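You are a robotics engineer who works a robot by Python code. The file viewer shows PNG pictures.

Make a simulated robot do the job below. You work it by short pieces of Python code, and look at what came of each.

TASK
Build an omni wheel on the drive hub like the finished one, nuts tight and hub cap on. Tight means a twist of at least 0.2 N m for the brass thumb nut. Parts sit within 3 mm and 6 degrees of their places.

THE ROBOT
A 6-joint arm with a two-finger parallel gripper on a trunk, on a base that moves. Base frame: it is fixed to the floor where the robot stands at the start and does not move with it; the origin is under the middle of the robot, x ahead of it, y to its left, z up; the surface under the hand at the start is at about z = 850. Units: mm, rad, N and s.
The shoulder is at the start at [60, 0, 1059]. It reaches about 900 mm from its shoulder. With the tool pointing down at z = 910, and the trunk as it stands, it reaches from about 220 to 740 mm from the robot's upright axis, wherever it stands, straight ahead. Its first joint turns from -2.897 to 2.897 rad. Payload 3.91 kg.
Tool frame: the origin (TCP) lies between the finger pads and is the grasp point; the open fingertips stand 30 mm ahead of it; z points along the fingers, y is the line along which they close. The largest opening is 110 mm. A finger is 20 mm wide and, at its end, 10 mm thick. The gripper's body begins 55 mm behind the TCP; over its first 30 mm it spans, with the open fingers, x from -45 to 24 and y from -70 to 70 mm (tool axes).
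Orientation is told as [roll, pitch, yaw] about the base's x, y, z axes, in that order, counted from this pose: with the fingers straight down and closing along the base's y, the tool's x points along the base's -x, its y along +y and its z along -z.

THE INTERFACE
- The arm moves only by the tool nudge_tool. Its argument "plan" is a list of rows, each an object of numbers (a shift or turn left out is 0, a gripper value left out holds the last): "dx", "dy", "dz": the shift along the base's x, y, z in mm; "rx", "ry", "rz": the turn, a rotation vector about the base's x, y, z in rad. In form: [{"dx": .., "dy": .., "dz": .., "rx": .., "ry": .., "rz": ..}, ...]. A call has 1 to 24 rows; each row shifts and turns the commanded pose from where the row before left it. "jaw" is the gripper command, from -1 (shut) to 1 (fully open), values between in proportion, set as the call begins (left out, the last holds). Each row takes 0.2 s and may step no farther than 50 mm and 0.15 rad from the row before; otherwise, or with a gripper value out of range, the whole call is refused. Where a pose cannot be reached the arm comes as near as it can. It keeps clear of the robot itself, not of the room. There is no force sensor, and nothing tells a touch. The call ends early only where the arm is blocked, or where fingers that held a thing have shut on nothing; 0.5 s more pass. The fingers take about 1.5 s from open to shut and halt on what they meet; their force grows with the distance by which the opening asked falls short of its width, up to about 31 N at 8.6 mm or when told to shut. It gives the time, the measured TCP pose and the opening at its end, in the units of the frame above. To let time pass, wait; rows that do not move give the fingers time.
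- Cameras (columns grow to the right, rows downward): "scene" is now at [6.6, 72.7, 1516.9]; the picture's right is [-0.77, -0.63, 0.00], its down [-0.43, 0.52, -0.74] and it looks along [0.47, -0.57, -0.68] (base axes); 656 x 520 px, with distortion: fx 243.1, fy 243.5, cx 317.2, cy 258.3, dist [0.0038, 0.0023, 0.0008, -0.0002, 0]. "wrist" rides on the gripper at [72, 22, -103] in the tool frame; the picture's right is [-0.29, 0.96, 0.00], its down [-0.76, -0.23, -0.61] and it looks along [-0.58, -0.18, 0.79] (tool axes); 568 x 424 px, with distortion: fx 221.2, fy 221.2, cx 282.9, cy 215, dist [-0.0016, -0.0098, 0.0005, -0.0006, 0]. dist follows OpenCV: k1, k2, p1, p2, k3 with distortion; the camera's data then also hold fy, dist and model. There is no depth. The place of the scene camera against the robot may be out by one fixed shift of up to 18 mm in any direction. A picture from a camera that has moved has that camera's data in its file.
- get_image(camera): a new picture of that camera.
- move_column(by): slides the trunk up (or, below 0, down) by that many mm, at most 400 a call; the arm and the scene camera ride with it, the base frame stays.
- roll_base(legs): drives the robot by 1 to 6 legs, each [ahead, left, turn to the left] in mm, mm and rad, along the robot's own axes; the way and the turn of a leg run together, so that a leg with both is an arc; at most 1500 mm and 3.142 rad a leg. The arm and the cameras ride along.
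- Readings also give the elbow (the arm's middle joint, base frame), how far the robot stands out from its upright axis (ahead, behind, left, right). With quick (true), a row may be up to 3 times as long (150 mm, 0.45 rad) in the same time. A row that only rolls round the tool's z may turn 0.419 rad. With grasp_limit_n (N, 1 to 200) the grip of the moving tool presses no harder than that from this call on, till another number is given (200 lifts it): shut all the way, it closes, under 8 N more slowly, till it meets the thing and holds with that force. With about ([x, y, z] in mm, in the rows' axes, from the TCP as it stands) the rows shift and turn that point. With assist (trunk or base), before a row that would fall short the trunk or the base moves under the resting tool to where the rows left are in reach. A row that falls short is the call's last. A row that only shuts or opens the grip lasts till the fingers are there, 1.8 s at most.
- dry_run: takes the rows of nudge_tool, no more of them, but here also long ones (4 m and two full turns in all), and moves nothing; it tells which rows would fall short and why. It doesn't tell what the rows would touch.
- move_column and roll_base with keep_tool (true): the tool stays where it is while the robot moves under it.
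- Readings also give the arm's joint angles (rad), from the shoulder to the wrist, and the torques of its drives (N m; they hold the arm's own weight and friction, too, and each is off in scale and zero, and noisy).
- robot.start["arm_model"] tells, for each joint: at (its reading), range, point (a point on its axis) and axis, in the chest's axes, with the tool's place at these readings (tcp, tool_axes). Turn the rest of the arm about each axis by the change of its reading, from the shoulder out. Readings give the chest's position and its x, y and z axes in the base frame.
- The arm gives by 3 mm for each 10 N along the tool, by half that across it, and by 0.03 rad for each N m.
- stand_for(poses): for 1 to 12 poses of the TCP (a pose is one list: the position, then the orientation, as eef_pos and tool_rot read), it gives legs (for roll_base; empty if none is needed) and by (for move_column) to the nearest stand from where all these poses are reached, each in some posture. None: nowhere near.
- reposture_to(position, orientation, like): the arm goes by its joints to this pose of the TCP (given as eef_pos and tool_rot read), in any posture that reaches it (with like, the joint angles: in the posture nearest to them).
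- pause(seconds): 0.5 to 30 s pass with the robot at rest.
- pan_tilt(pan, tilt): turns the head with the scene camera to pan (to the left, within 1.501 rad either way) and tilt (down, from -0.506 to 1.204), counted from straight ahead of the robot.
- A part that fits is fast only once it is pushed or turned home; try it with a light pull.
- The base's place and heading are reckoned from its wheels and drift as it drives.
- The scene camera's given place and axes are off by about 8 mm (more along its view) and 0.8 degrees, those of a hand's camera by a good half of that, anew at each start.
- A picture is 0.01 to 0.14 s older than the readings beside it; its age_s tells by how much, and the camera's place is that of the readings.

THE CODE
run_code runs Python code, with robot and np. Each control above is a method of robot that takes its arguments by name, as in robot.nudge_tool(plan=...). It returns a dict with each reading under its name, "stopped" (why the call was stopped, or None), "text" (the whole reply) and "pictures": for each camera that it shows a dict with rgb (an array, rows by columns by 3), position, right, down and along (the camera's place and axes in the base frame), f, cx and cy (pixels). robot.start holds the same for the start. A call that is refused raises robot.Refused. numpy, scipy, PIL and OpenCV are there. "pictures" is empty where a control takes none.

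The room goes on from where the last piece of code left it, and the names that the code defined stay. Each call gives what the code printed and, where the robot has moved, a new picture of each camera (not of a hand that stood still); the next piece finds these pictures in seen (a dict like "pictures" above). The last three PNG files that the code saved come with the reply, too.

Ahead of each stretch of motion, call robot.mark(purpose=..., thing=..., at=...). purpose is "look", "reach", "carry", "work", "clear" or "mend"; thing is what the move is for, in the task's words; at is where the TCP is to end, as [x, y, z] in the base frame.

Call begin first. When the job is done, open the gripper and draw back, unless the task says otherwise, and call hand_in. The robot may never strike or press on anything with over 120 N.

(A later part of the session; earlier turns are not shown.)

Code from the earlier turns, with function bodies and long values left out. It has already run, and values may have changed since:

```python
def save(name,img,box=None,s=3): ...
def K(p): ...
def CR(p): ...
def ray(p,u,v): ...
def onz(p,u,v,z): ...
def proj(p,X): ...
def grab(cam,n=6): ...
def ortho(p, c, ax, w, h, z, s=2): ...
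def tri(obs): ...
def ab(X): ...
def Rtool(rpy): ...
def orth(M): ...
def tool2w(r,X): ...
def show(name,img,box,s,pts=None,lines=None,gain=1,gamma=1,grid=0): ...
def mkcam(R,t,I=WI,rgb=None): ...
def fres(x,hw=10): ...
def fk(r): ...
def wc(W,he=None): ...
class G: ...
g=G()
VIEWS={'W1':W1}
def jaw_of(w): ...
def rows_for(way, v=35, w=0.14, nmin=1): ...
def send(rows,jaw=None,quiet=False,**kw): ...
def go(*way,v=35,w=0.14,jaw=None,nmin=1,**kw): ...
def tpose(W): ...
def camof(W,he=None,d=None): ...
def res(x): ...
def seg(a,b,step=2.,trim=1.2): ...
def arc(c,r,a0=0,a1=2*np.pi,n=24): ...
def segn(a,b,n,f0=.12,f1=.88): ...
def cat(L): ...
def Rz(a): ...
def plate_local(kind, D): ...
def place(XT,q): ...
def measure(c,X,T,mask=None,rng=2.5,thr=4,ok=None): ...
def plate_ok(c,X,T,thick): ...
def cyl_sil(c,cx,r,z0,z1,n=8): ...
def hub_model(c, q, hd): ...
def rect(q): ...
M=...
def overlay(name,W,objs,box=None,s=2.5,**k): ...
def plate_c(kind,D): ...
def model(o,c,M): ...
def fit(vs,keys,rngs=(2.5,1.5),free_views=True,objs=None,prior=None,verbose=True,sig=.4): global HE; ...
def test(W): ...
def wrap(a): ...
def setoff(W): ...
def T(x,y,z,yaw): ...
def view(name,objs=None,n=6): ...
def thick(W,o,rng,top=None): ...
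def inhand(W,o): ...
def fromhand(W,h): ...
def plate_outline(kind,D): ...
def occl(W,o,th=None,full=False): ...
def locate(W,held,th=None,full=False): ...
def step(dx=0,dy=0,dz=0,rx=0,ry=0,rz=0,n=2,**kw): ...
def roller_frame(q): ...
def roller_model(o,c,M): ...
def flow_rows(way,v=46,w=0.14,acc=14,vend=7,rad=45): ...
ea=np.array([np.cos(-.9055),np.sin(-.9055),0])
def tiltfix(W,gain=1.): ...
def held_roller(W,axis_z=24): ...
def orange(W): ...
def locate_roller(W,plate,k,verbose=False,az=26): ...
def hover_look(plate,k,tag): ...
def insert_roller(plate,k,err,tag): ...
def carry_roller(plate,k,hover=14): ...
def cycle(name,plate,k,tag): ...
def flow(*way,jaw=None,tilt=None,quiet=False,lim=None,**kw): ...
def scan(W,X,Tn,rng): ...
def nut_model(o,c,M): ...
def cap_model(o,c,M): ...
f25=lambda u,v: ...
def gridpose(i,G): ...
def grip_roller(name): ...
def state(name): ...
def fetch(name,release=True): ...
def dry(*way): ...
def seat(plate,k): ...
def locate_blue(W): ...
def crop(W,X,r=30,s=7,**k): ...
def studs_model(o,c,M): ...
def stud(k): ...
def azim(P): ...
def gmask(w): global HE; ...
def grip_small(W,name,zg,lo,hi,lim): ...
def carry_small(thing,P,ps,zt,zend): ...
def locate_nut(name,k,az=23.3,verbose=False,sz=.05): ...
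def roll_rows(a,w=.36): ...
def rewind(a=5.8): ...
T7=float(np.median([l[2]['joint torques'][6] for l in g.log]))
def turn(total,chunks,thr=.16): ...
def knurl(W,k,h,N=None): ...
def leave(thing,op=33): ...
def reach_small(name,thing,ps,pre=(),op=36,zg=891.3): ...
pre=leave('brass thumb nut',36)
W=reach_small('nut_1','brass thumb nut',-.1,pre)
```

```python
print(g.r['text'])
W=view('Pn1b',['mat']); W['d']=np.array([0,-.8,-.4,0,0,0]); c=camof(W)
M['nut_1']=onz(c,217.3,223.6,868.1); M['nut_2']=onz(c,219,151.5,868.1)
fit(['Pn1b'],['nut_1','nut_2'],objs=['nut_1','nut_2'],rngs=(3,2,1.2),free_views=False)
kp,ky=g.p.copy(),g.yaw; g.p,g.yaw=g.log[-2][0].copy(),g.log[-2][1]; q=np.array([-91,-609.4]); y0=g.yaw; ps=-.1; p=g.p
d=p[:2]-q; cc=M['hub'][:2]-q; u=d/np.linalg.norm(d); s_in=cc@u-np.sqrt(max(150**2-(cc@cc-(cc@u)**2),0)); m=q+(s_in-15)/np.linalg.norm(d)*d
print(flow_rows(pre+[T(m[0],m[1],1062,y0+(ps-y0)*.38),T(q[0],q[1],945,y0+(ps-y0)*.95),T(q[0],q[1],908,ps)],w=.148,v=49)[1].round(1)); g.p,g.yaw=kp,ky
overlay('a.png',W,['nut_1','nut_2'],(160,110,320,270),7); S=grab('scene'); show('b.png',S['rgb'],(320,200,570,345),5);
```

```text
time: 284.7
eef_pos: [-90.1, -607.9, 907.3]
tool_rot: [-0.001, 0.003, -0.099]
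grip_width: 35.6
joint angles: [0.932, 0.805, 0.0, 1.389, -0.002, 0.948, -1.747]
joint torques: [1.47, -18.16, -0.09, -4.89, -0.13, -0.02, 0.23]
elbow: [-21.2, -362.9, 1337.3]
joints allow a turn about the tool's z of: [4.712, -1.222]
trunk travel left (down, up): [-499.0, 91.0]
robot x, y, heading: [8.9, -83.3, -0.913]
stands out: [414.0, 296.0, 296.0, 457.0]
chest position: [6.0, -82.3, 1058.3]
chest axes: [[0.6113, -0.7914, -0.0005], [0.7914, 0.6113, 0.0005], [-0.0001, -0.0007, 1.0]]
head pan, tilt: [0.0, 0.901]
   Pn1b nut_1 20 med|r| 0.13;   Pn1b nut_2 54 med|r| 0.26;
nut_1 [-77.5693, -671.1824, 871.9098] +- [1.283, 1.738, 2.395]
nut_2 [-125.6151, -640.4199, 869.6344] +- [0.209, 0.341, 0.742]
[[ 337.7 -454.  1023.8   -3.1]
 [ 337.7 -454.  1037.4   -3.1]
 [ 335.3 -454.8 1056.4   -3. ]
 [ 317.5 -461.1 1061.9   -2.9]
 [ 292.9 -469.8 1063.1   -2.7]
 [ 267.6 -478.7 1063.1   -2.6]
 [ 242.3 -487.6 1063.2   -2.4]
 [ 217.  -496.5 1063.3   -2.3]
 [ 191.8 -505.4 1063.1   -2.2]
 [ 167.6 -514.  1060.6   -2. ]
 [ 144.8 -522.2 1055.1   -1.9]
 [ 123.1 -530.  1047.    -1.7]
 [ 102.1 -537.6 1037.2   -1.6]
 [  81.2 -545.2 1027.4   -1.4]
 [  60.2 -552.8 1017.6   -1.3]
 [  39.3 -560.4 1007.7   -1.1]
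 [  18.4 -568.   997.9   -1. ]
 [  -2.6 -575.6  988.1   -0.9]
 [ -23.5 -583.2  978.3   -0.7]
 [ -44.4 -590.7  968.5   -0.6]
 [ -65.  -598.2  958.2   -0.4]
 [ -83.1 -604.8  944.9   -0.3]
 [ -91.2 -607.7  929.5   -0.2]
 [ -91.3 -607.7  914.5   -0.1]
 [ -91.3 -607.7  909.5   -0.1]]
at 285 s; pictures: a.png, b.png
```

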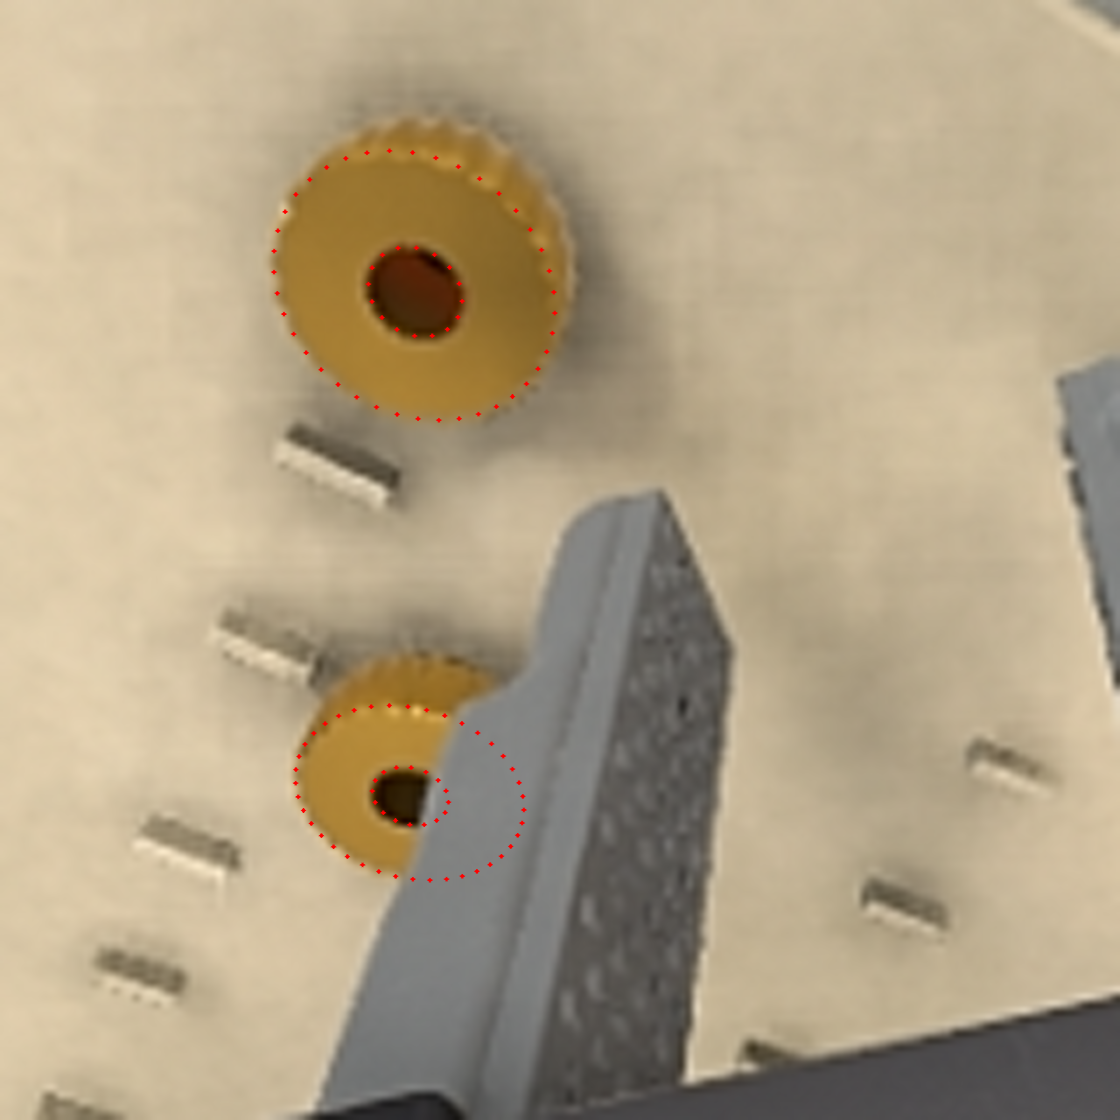

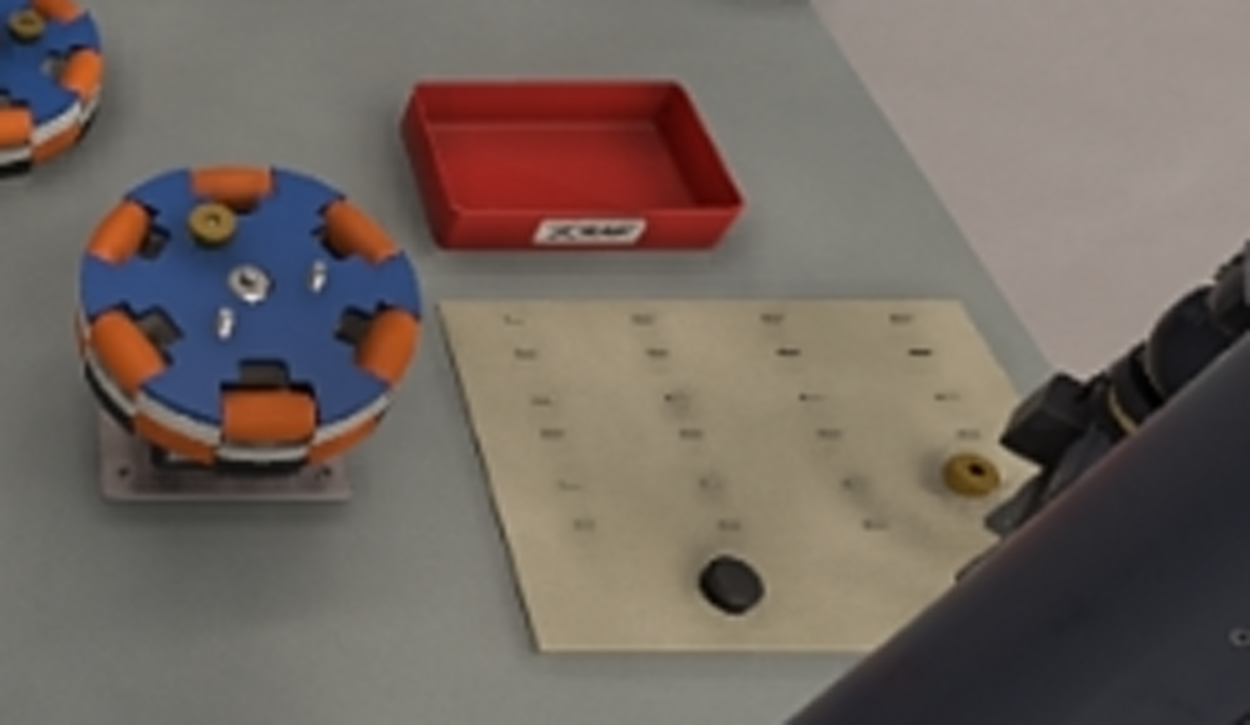

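```python
M['nut_1']=onz(c,218,223.4,868.1); M['nut_2']=onz(c,218.8,151.2,868.1); q=M['nut_1']; print(q,M['nut_2'])
robot.mark(purpose='reach',thing='brass thumb nut',at=[float(q[0]),float(q[1]),891.3])
p=g.p+g.off[:3]; m=(p+q)/2
flow(T(m[0],m[1],918,.2),T(q[0],q[1],908,.5))
def look_small(name,tag):
    W=view(tag,[name]); W['d']=np.array([0,-.8,-.4,0,0,0]); z0=M[name][2]
    fit([tag],[name],rngs=(5,4,3,2,1.2),free_views=False,prior=lambda m:np.array([(m[name][2]-z0)/.5])); setoff(W)
    c=camof(W); X,Tn=model(name,c,M); assert len(measure(c,X,Tn,W['mask'],1.2)[0])>.6*len(X); return W
W=look_small('nut_1','Pn1c'); overlay('a.png',W,['nut_1','nut_2'],(180,80,400,260),5);
```

```text
[ -75.225 -673.877  868.1  ] [-125.327 -641.065  868.1  ]
t 286.8 cmd [ -75.6 -672.2  909.5] 0.498 meas [-75.6, -672.5, 909.8] [0.001, -0.002, 0.5] d [-0.  -0.3  0.3] w 35.6 tq [1.33, -19.86, -0.16, -6.02, 0.02, 0.09, 0.26] q7 -2.29
   Pn1c nut_1 56 med|r| 0.20;
nut_1 [-74.9455, -673.7811, 867.8131] +- [0.221, 0.09, 0.406]
est [ -75.7  -673.18  909.26] [0.0011, -0.0007, 0.5001] off [-0.138 -0.951 -0.188  0.002]
at 287 s; pictures: scene, wrist, a.png
```

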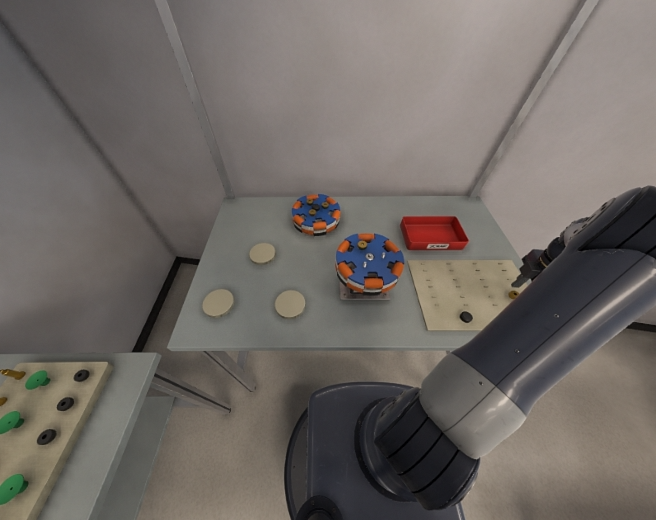

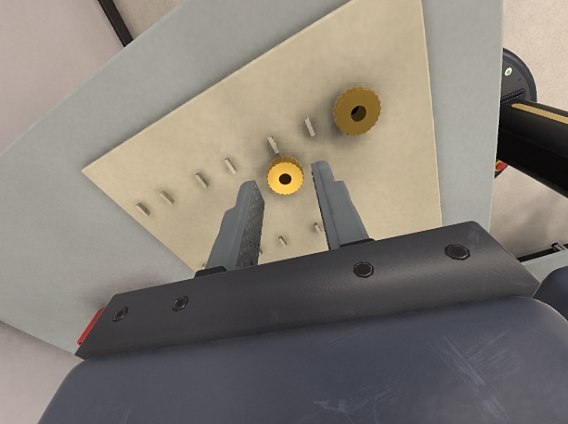

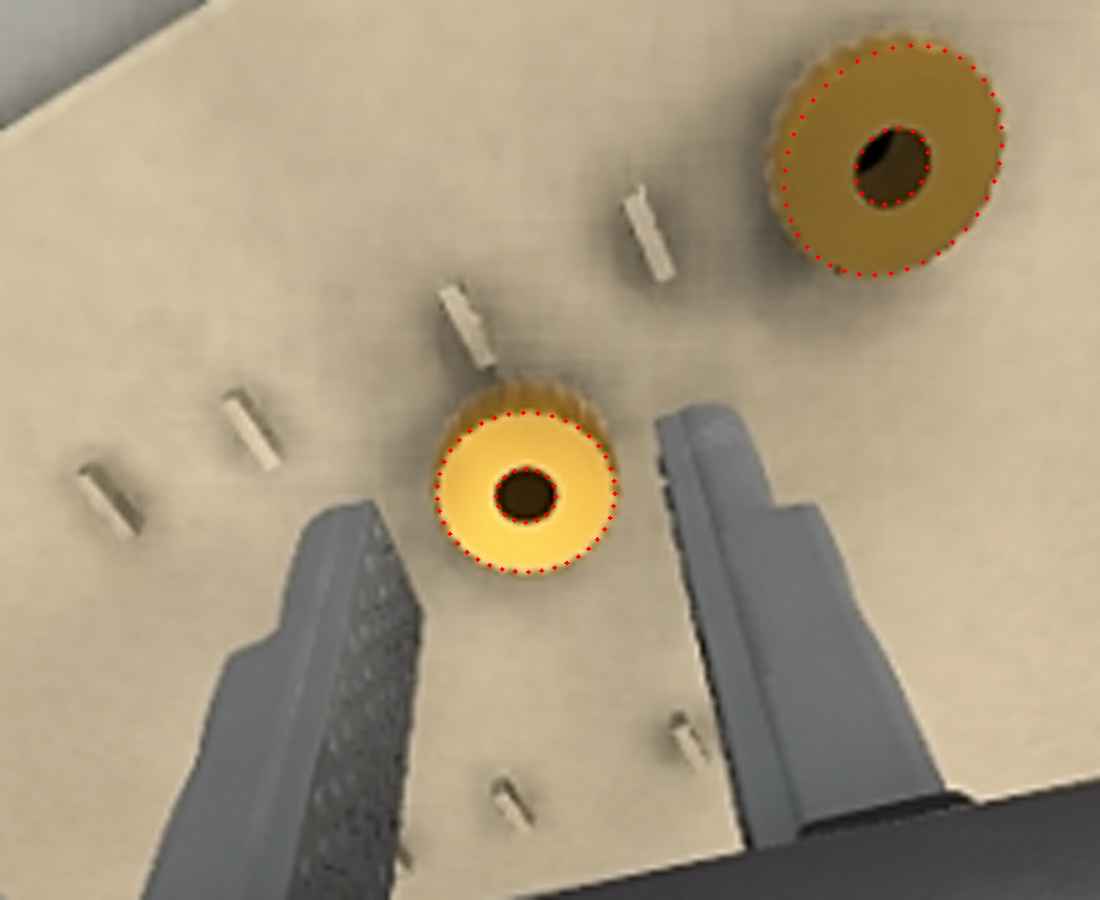

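```python
zr=g.r['eef_pos'][2]; a0=test(W)[0][2]-M['nut_1'][2]; zc0=g.p[2]
grip_small(W,'nut_1',891,22,29,200)
az=a0+.5*(g.p[2]-zc0)+.5*(np.mean([l[2]['eef_pos'][2] for l in g.log[-2:]])-zr); print('az',az)
carry_small('brass thumb nut',stud(1),azim(stud(1))+2.9,1042,1024)
W,err=locate_nut('N1a',1,az=az,sz=1.); overlay('a.png',W,['blue_w','nut_h','studs'],(100,0,480,290),3.6);
```

```text
est [ -75.7  -673.18  909.26] [0.0011, -0.0007, 0.5001] off [-0.138 -0.951 -0.188  0.002]
t 287.8 cmd [ -74.8 -672.8  891.2] 0.498 meas [-75.3, -672.9, 892.6] [0.001, -0.002, 0.5] d [-0.5 -0.1  1.4] w 35.6 tq [1.9, -19.89, -0.26, -5.66, 0.01, -0.06, 0.2] q7 -2.288
t 288.3 cmd [ -74.8 -672.8  891.2] 0.498 meas [-75.6, -673.3, 891.4] [0.001, -0.002, 0.5] d [-0.8 -0.5  0.2] w 24.5 tq [2.4, -19.09, 0.1, -5.59, -0.14, -0.1, 0.16] q7 -2.288
az 23.418998455381143
t 292.5 cmd [ 299.  -406.  1042.8] 2.067 meas [298.7, -405.1, 1042.3] [0.002, -0.005, 2.068] d [-0.3  0.9 -0.5] w 24.5 tq [1.75, -10.78, -0.14, -6.62, 0.01, -0.03, 0.22] q7 -2.897
est [ 298.38 -406.46 1042.21] [0.0012, -0.0058, 2.0713] off [-0.579 -0.502 -0.587  0.004]
nut in hand [ 0.752  0.083 22.587] nut from its place [-0.377 -0.799 18.463] height if on the stud axis 17.33 tcp from stud [-0.579 -0.202]
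at 293 s; pictures: scene, wrist, a.png
```

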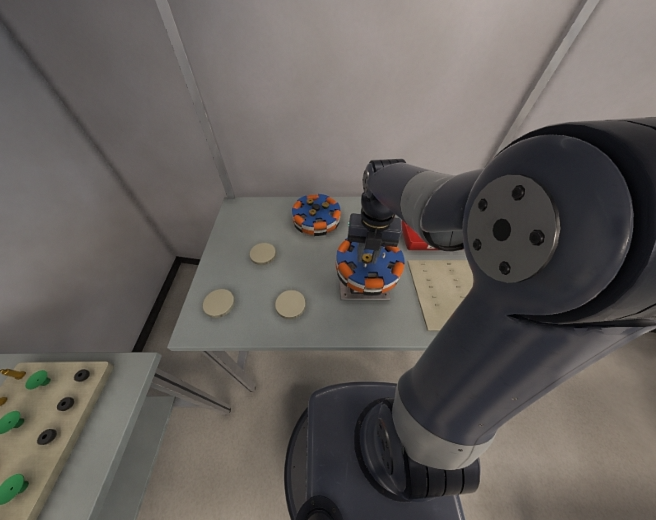

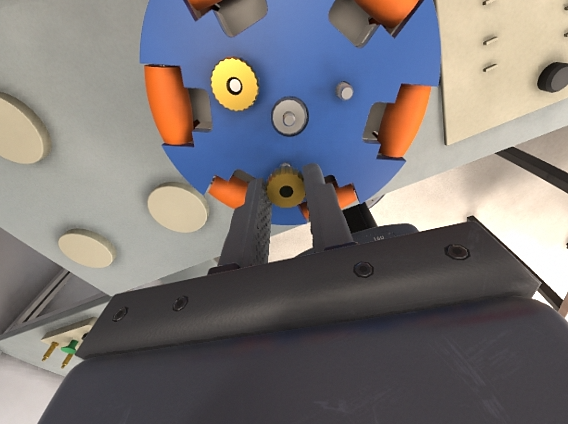

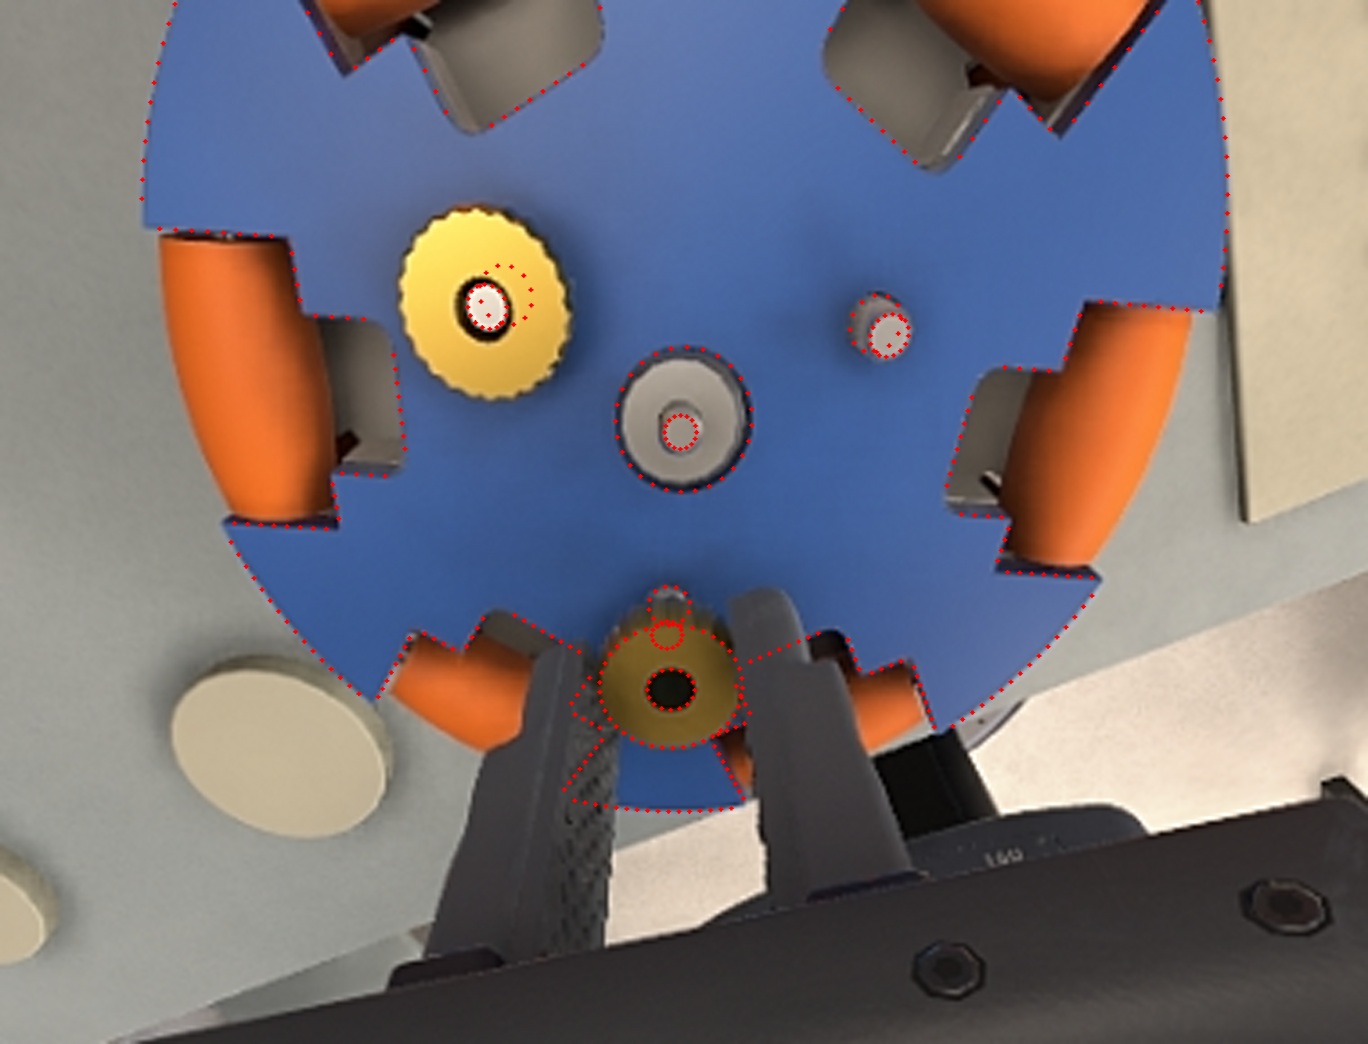

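```python
send([dict(dx=.3,dy=.6,dz=-3),dict(dx=.08,dy=.2,dz=-3.5),dict(dz=-3),dict(dz=-2.5),dict(dz=-2)])
W,err=locate_nut('N1b',1); print(knurl(W,1,err[2],24))
overlay('a.png',W,['nut_h','blue_w'],(150,80,450,330),3)
```

```text
t 293.8 cmd [ 299.3 -405.2 1028.8] 2.067 meas [299.6, -404.4, 1028.3] [0.004, -0.005, 2.068] d [ 0.3  0.8 -0.5] w 24.5 tq [1.22, -11.73, -0.29, -6.42, 0.0, -0.4, 0.29] q7 -2.896
est [ 298.81 -405.97 1028.92] [0.0014, -0.0061, 2.0714] off [-0.522 -0.811  0.122  0.005]
nut in hand [ 0.35   0.086 23.295] nut from its place [-0.146  0.05   4.466] height if on the stud axis 4.60 tcp from stud [-0.142  0.289]
[(np.float64(1.2), 2.67), (np.float64(6.6), 2.03)]
at 294 s; pictures: scene, wrist, a.png
```

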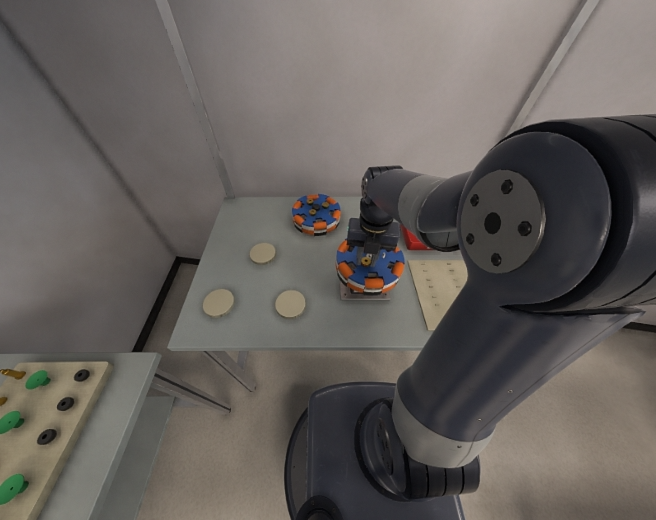

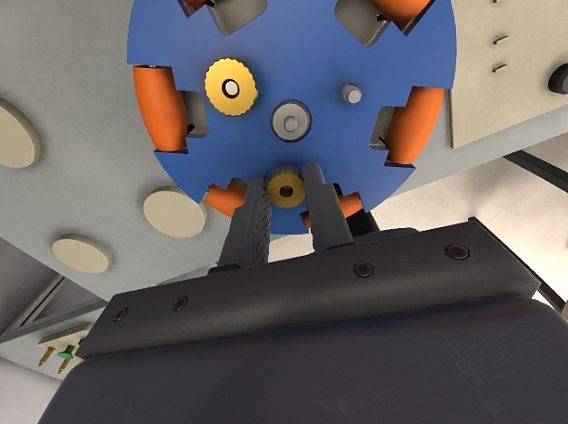

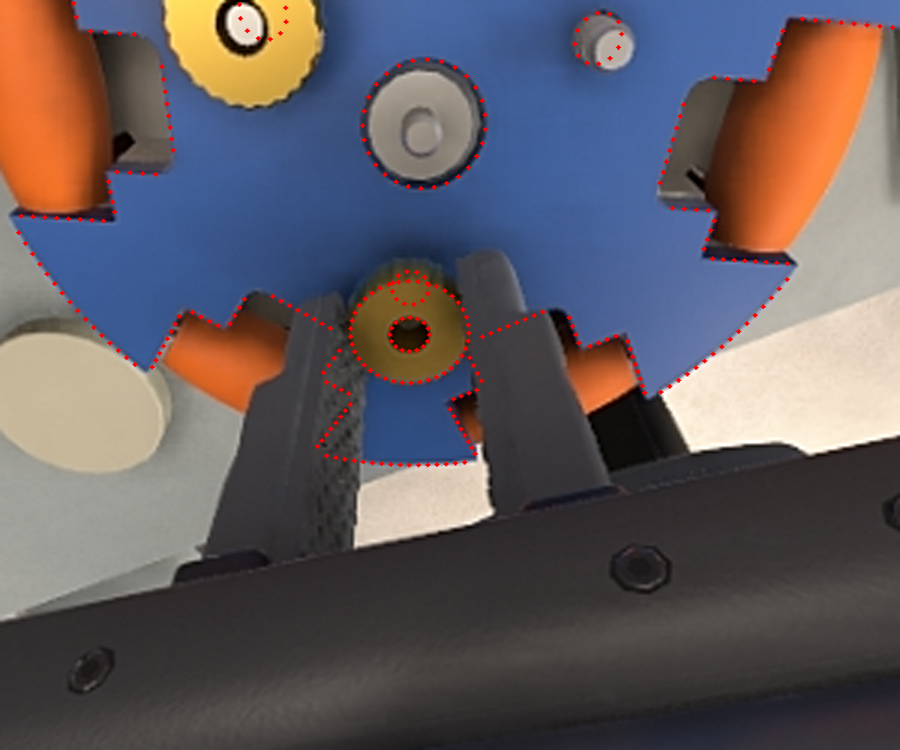

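```python
S_=stud(1)
robot.mark(purpose='work',thing='brass thumb nut',at=[float(S_[0]),float(S_[1]),1024.])
send([dict(dz=-2.5),dict(dz=-2.2)]+roll_rows(-5.8,.39))
W,err=locate_nut('N1c',1); print(knurl(W,1,W['hz'],24))
```

```text
t 297.7 cmd [ 299.3 -405.2 1024.1] -3.733 meas [298.8, -404.8, 1028.8] [0.001, -0.001, 2.554] d [-0.5  0.4  4.7] w 24.6 tq [0.72, -8.12, -0.05, -4.19, 0.18, -0.51, 0.23] q7 2.906
est [ 298.59 -405.87 1027.27] [0.0013, 0.0007, 2.5572] off [-0.746 -0.71   3.17   0.007]
nut in hand [-0.021 -0.039 23.297] nut from its place [-0.365  0.398  2.814] height if on the stud axis 3.71 tcp from stud [-0.366  0.39 ]
[(np.float64(1.5), -2.59), (np.float64(11.1), 2.13)]
at 298 s; pictures: scene, wrist
```

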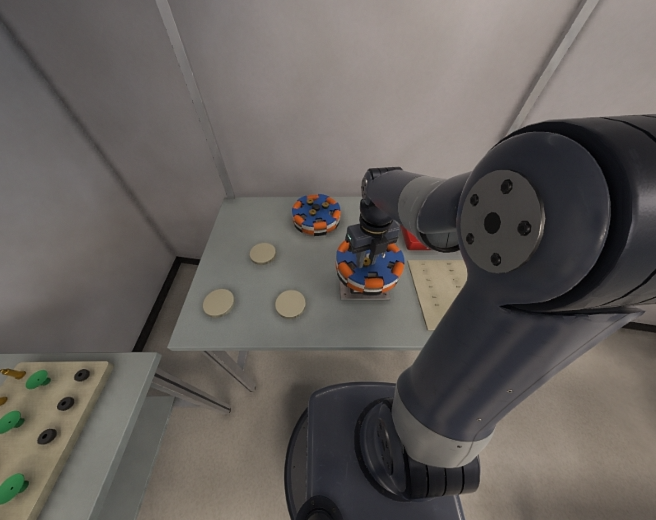

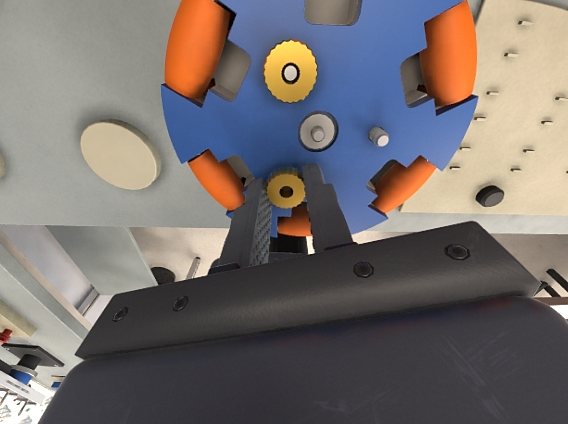

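```python
for i in range(2):
    rewind(); W,err=locate_nut('N1d%d'%i,1,az=21,sz=2); print(knurl(W,1,W['hz'],24))
    send(roll_rows(-5.8,.39))
    W,err=locate_nut('N1e%d'%i,1,az=21,sz=2); print(knurl(W,1,W['hz'],24))
```

```text
t 302.2 cmd [ 299.3 -405.2 1024.1] 2.067 meas [298.5, -404.3, 1025.3] [-0.002, -0.004, 2.074] d [-0.8  0.9  1.2] w 24.4 tq [0.69, -11.29, 0.05, -5.77, 0.27, -0.06, 0.29] q7 -2.902
est [ 299.17 -406.82 1023.8 ] [-0.0035, -0.0055, 2.0744] off [-0.169 -1.662 -0.3    0.008]
nut in hand [-0.732  0.004 19.391] nut from its place [-0.138  0.204  3.255] height if on the stud axis 3.61 tcp from stud [ 0.211 -0.562]
[(np.float64(0.4), -2.87), (np.float64(5.1), 1.93)]
t 305.8 cmd [ 299.3 -405.2 1024.1] -3.733 meas [299.9, -405.2, 1021.6] [-0.004, -0.002, 2.553] d [ 0.6 -0.  -2.5] w 24.4 tq [1.85, -12.69, 0.07, -6.65, -0.4, 0.3, 0.28] q7 2.899
est [ 299.1 -406.6 1022.6] [-0.0059, -0.0011, 2.5539] off [-0.232 -1.434 -1.504  0.004]
nut in hand [-0.705 -0.06  19.523] nut from its place [-0.359  0.215  1.915] height if on the stud axis 2.54 tcp from stud [ 0.148 -0.334]
[(np.float64(0.6), -2.35), (np.float64(9.3), 2.61)]
t 310.8 cmd [ 299.3 -405.2 1024.1] 2.067 meas [299.3, -405.9, 1024.5] [-0.001, -0.003, 2.07] d [-0.  -0.7  0.4] w 24.8 tq [2.34, -10.99, -0.1, -5.78, -0.37, -0.01, 0.21] q7 -2.896
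est [ 298.72 -406.2  1024.13] [-0.0022, -0.0028, 2.0701] off [-0.618 -1.036  0.025  0.003]
nut in hand [ 0.455  0.169 20.194] nut from its place [-0.157 -0.346  2.771] height if on the stud axis 2.28 tcp from stud [-0.238  0.064]
[(np.float64(0.2), -2.6), (np.float64(5.6), 3.03)]
t 314.4 cmd [ 299.3 -405.2 1024.1] -3.733 meas [298.9, -404.2, 1022.4] [-0.006, -0.002, 2.548] d [-0.4  1.  -1.7] w 24.4 tq [2.17, -12.53, -0.23, -7.82, -0.32, -0.25, 0.29] q7 2.904
est [ 298.55 -406.2  1022.89] [-0.0062, -0.0006, 2.5498] off [-0.783 -1.036 -1.207 -0.   ]
nut in hand [ 0.531  0.001 20.206] nut from its place [ 0.097 -0.123  1.528] height if on the stud axis 1.28 tcp from stud [-0.403  0.064]
[(np.float64(0.5), -2.65), (np.float64(9.2), 2.67)]
at 314 s; pictures: scene, wrist
```

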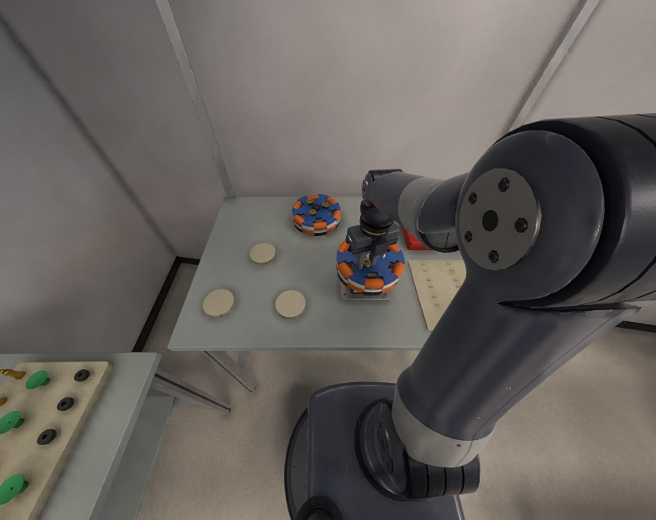

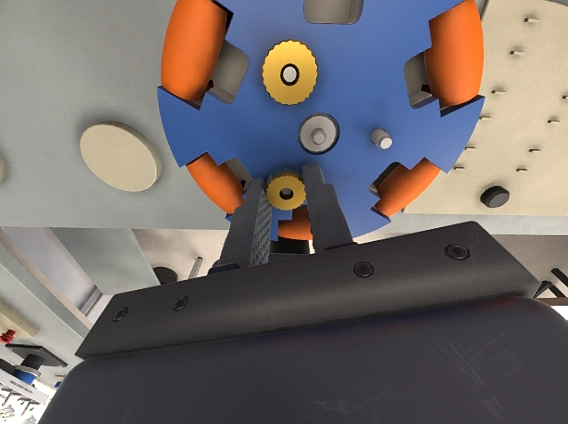

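```python
rewind(); send(roll_rows(-5.8,.39))
W,err=locate_nut('N1f',1,az=22,sz=2); print(knurl(W,1,W['hz'],24))
if abs(g.r['joint torques'][6]-T7)<.16:
    rewind(); W,err=locate_nut('N1g',1,az=22,sz=2); print(knurl(W,1,W['hz'],24))
    send(roll_rows(-3.4,.33))
    W,err=locate_nut('N1h',1,az=22,sz=2); print(knurl(W,1,-.4,24))
```

```text
t 318.9 cmd [ 299.3 -405.2 1024.1] 2.067 meas [299.5, -404.7, 1024.5] [0.001, -0.003, 2.071] d [0.2 0.5 0.4] w 24.6 tq [2.06, -10.89, -0.16, -5.28, -0.14, 0.2, 0.18] q7 -2.899
t 322.5 cmd [ 299.3 -405.2 1024.1] -3.733 meas [298.9, -405.1, 1022.7] [-0.003, -0.003, 2.55] d [-0.4  0.1 -1.4] w 24.4 tq [2.0, -11.81, 0.04, -7.46, -0.44, -0.38, 0.25] q7 2.902
est [ 298.75 -406.26 1022.84] [-0.0043, -0.0013, 2.5521] off [-0.59  -1.102 -1.262  0.002]
nut in hand [-0.139 -0.035 21.904] nut from its place [-0.276  0.199 -0.225] height if on the stud axis 0.31 tcp from stud [-0.21  -0.002]
[(np.float64(0.6), 2.94), (np.float64(9.2), 2.8)]
t 327.5 cmd [ 299.3 -405.2 1024.1] 2.067 meas [298.7, -404.4, 1023.9] [-0.002, -0.005, 2.067] d [-0.6  0.8 -0.2] w 24.5 tq [2.03, -11.45, -0.17, -5.67, -0.13, 0.1, 0.15] q7 -2.901
est [ 298.41 -405.62 1024.17] [-0.005, -0.0057, 2.07] off [-0.922 -0.462  0.072  0.003]
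nut in hand [ 1.33   0.144 22.14 ] nut from its place [ 0.005 -0.434  0.865] height if on the stud axis 0.17 tcp from stud [-0.542  0.638]
[(np.float64(0.8), 1.8), (np.float64(5.4), 2.8)]
t 330.3 cmd [ 299.3 -405.2 1024.1] -1.333 meas [299.2, -404.9, 1023.8] [-0.003, 0.003, -1.336] d [-0.1  0.3 -0.3] w 24.9 tq [2.77, -11.14, -0.01, -6.73, -0.23, 0.19, 0.32] q7 0.506
est [ 298.69 -406.18 1023.93] [0.0007, 0.003, -1.3313] off [-0.648 -1.015 -0.168  0.002]
nut in hand [ 0.036  0.002 22.889] nut from its place [-0.276  0.191 -0.115] height if on the stud axis -0.42 tcp from stud [-0.268  0.085]
[(np.float64(1.0), -0.75), (np.float64(8.9), -2.22)]
at 330 s; pictures: scene, wrist
```

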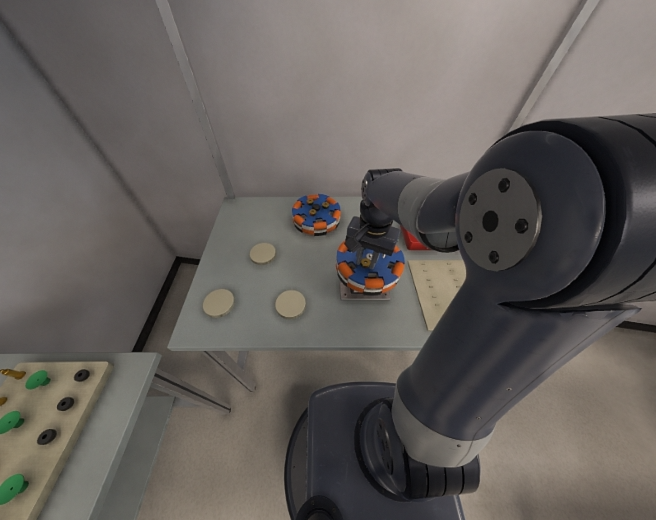

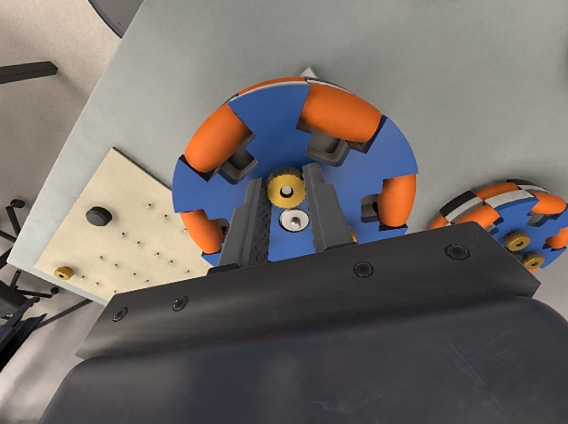

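```python
send(roll_rows(-.65,.33))
W,err=locate_nut('N1i',1,az=22.7,sz=2); print(knurl(W,1,-.4,24))
```

```text
t 331.0 cmd [ 299.3 -405.2 1024.1] -1.983 meas [299.2, -404.9, 1023.7] [0.0, 0.003, -1.978] d [-0.1  0.3 -0.4] w 24.4 tq [2.33, -10.61, -0.06, -4.9, -0.25, 0.52, 0.39] q7 1.147
est [ 298.82 -406.22 1023.88] [0.002, 0.0041, -1.9776] off [-0.52  -1.053 -0.224  0.006]
nut in hand [ 1.049  0.223 21.505] nut from its place [0.555 0.986 1.217] height if on the stud axis -0.64 tcp from stud [-0.14   0.047]
[(np.float64(0.6), -2.2), (np.float64(8.8), -2.33)]
at 331 s; pictures: scene, wrist
```

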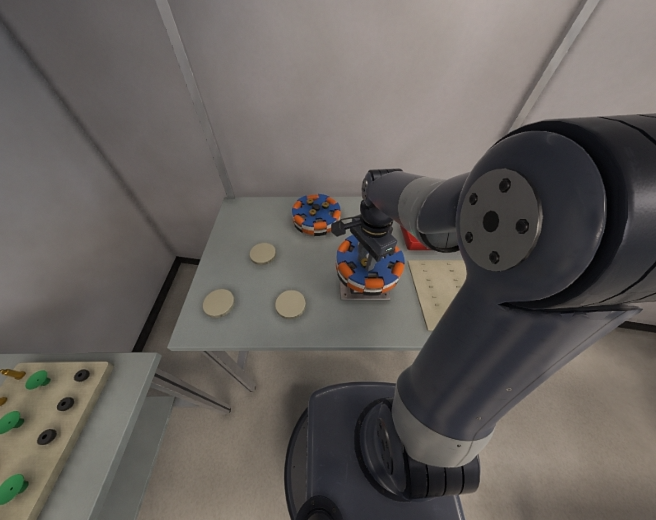

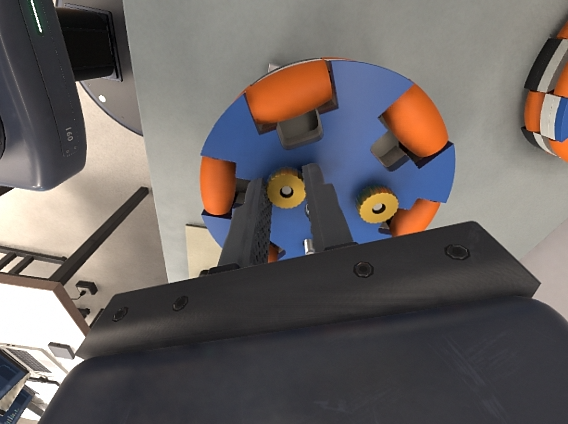

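```python
send([dict(rz=-.37)])
W,err=locate_nut('N1j',1,az=22.7,sz=2); print(knurl(W,1,-.4,24))
print([robot.get_image(camera='wrist').get('joint torques') for i in range(3)])
```

```text
t 331.6 cmd [ 299.3 -405.2 1024.1] -2.353 meas [298.6, -404.6, 1024.7] [-0.002, -0.001, -2.35] d [-0.7  0.6  0.6] w 24.8 tq [2.03, -10.63, -0.08, -4.4, -0.1, 0.41, 0.36] q7 1.522
est [ 298.45 -406.63 1023.7 ] [-0.0002, 0.0005, -2.3473] off [-0.888 -1.472 -0.398  0.006]
nut in hand [ 0.869 -0.056 22.292] nut from its place [0.066 0.297 0.251] height if on the stud axis -0.09 tcp from stud [-0.508 -0.372]
[(np.float64(2.2), 3.01), (np.float64(9.9), -2.44)]
[None, None, None]
at 332 s; pictures: scene, wrist
```

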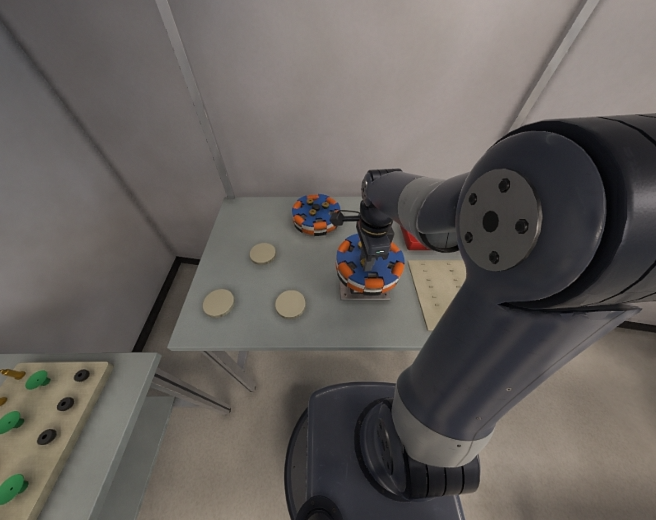

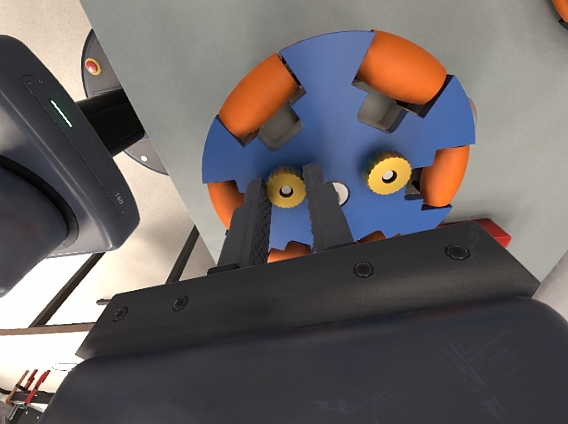

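```python
Wh=VIEWS['N1h']; c=camof(Wh)
print(M['nut_2'],M['cap_0'],proj(c,np.array([M['nut_2'],M['cap_0']])))
print(onz(c,63,271,868.1),onz(c,97,215,865.9))
overlay('a.png',Wh,['nut_2','cap_0'],(20,140,220,320),5)
print(azim(M['nut_2']),azim(stud(2)),stud(2),g.yaw)
```

```text
[-125.327 -641.065  868.1  ] [  11.223 -518.697  865.893] [[ 61.468 275.99 ]
 [ 94.643 219.766]]
[-112.715 -627.407  868.1  ] [  19.794 -510.352  865.9  ]
-1.895763733156417 -0.9721269438530886 [ 275.614 -464.082  998.012] -2.3531567093322177
at 332 s; pictures: a.png
```

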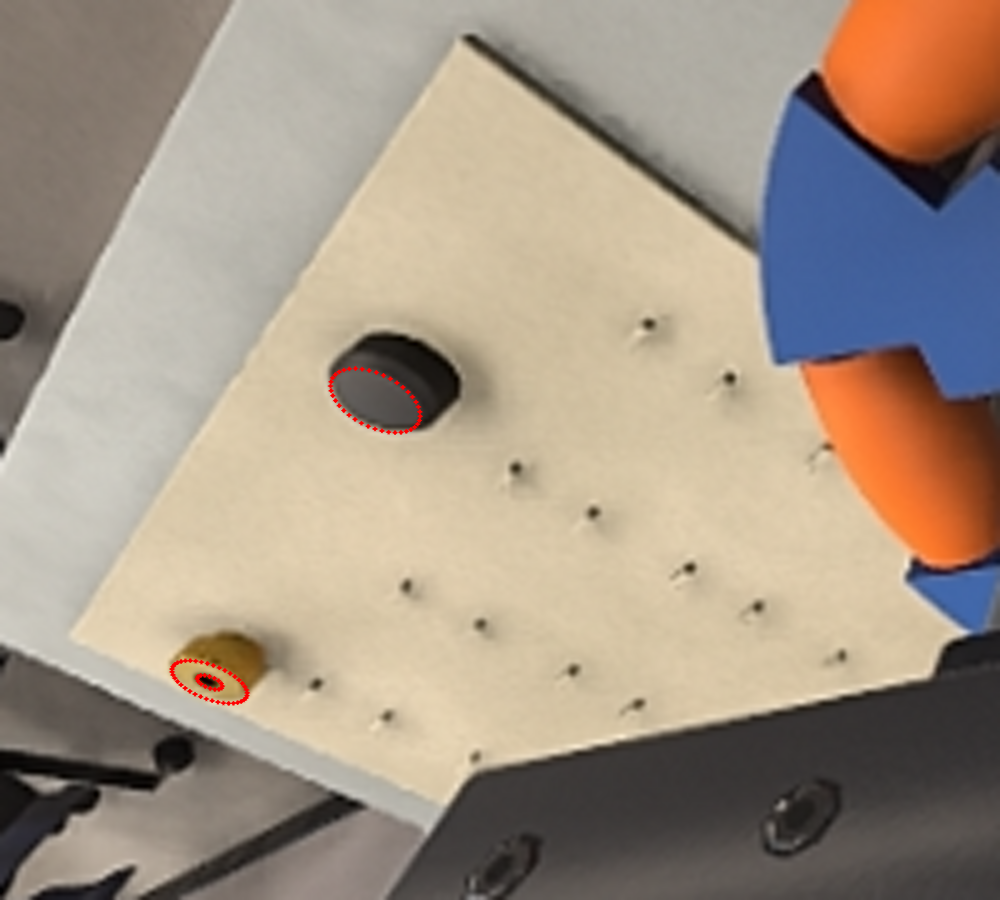

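```python
print('chock',onz(c,83.2,276.8,853)-M['nut_2'],ea)
pre=leave('brass thumb nut',36)
W=reach_small('nut_2','brass thumb nut',-.3,pre,op=36,zg=891.6)
print(M['nut_2']); overlay('a.png',W,['nut_2'],(180,80,400,280),4)
```

```text
chock [ 17.395 -22.551 -15.1  ] [ 0.617 -0.787  0.   ]
t 332.3 cmd [ 299.3 -405.2 1024.1] -2.353 meas [298.2, -404.3, 1024.7] [-0.002, -0.001, -2.35] d [-1.1  0.9  0.6] w 35.7 tq [1.91, -10.63, 0.0, -6.25, 0.01, 0.0, 0.22] q7 1.524
t 336.7 cmd [-125.  -639.6  908.8] -0.3 meas [-125.1, -639.9, 908.9] [-0.002, 0.002, -0.302] d [-0.1 -0.3  0.1] w 35.7 tq [1.18, -19.53, -0.19, -5.61, -0.05, -0.06, 0.3] q7 -1.588
   Pnut_2 nut_2 55 med|r| 0.21;
nut_2 [-124.6003, -640.9561, 867.7624] +- [0.236, 0.167, 0.493]
est [-124.72 -639.92  908.35] [-0.0025, 0.0022, -0.3024] off [ 0.31  -0.358 -0.452 -0.002]
[-124.6   -640.956  867.762]
at 337 s; pictures: scene, wrist, a.png
```

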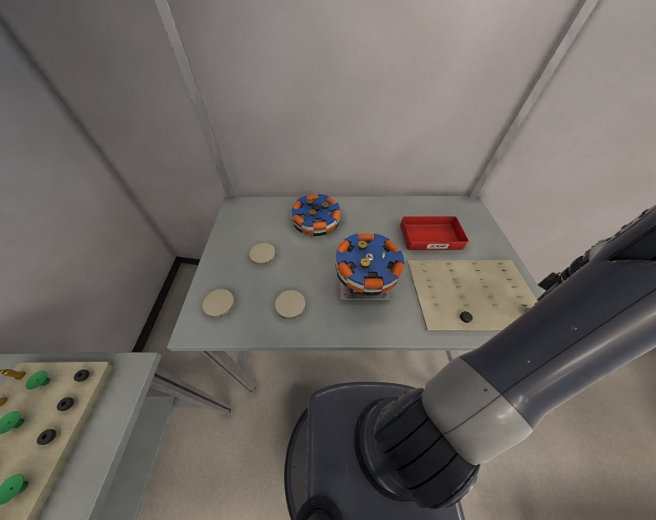

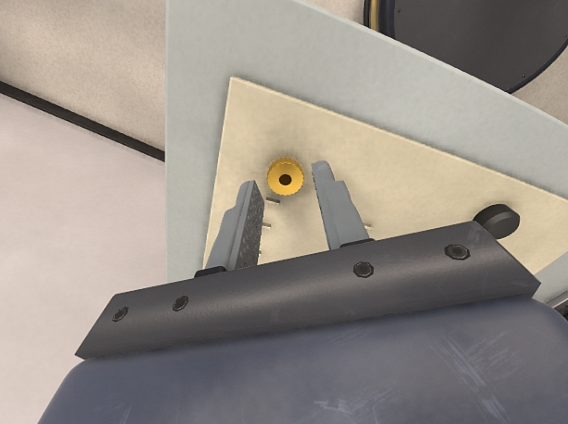

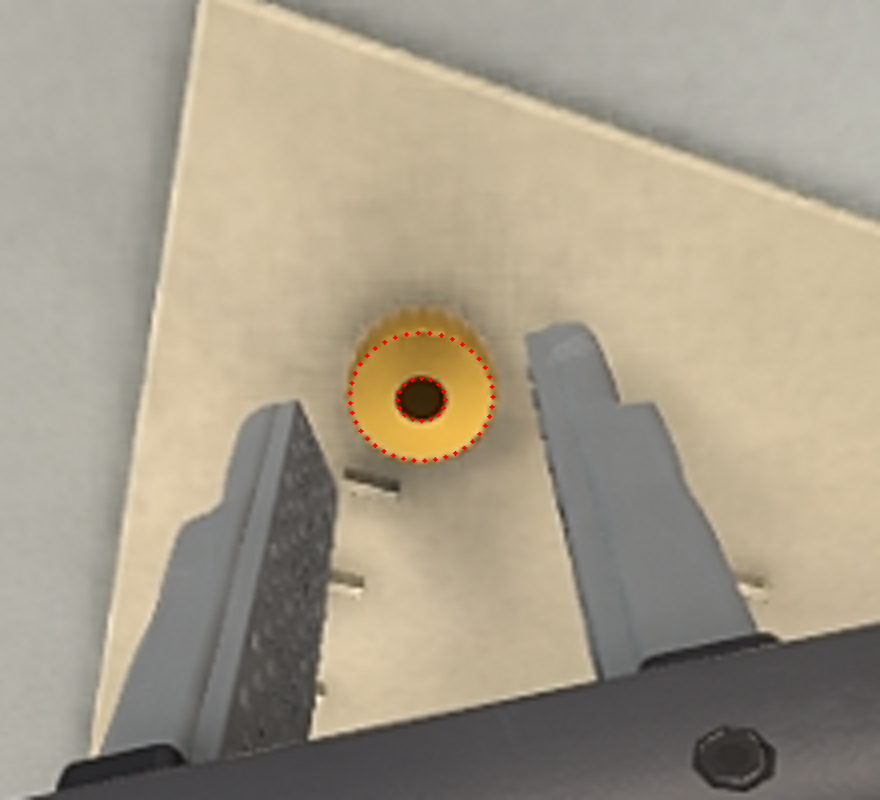

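```python
grip_small(W,'nut_2',891.5,22,28,200)
carry_small('brass thumb nut',stud(2),azim(stud(2))+2.9,1042,1024)
W,err=locate_nut('N2a',2,az=23.3,sz=1)
overlay('a.png',W,['nut_h','blue_w'],(150,50,450,300),3)
```

```text
est [-124.72 -639.92  908.35] [-0.0025, 0.0022, -0.3024] off [ 0.31  -0.358 -0.452 -0.002]
t 337.6 cmd [-124.9 -640.6  892. ] -0.3 meas [-124.0, -641.0, 892.3] [-0.002, 0.002, -0.302] d [ 0.9 -0.4  0.3] w 35.7 tq [1.42, -20.2, -0.25, -5.56, -0.07, 0.01, 0.19] q7 -1.587
t 338.3 cmd [-124.9 -640.6  892. ] -0.3 meas [-124.2, -640.9, 891.9] [-0.001, 0.002, -0.294] d [ 0.7 -0.3 -0.1] w 25.0 tq [1.36, -20.24, -0.15, -5.27, -0.06, -0.04, 0.27] q7 -1.595
t 343.0 cmd [ 275.6 -463.8 1042.8] 1.928 meas [276.9, -465.1, 1044.5] [-0.001, 0.002, 1.928] d [ 1.3 -1.3  1.7] w 25.0 tq [1.76, -12.13, -0.02, -6.54, 0.01, -0.03, 0.23] q7 -2.896
est [ 275.74 -465.68 1043.35] [-0.0011, 0.0016, 1.9306] off [ 0.127 -1.903  0.548  0.003]
nut in hand [ 0.276 -0.067 22.865] nut from its place [ 0.323 -1.864 19.324] height if on the stud axis 16.20 tcp from stud [ 0.127 -1.603]
at 343 s; pictures: scene, wrist, a.png
```

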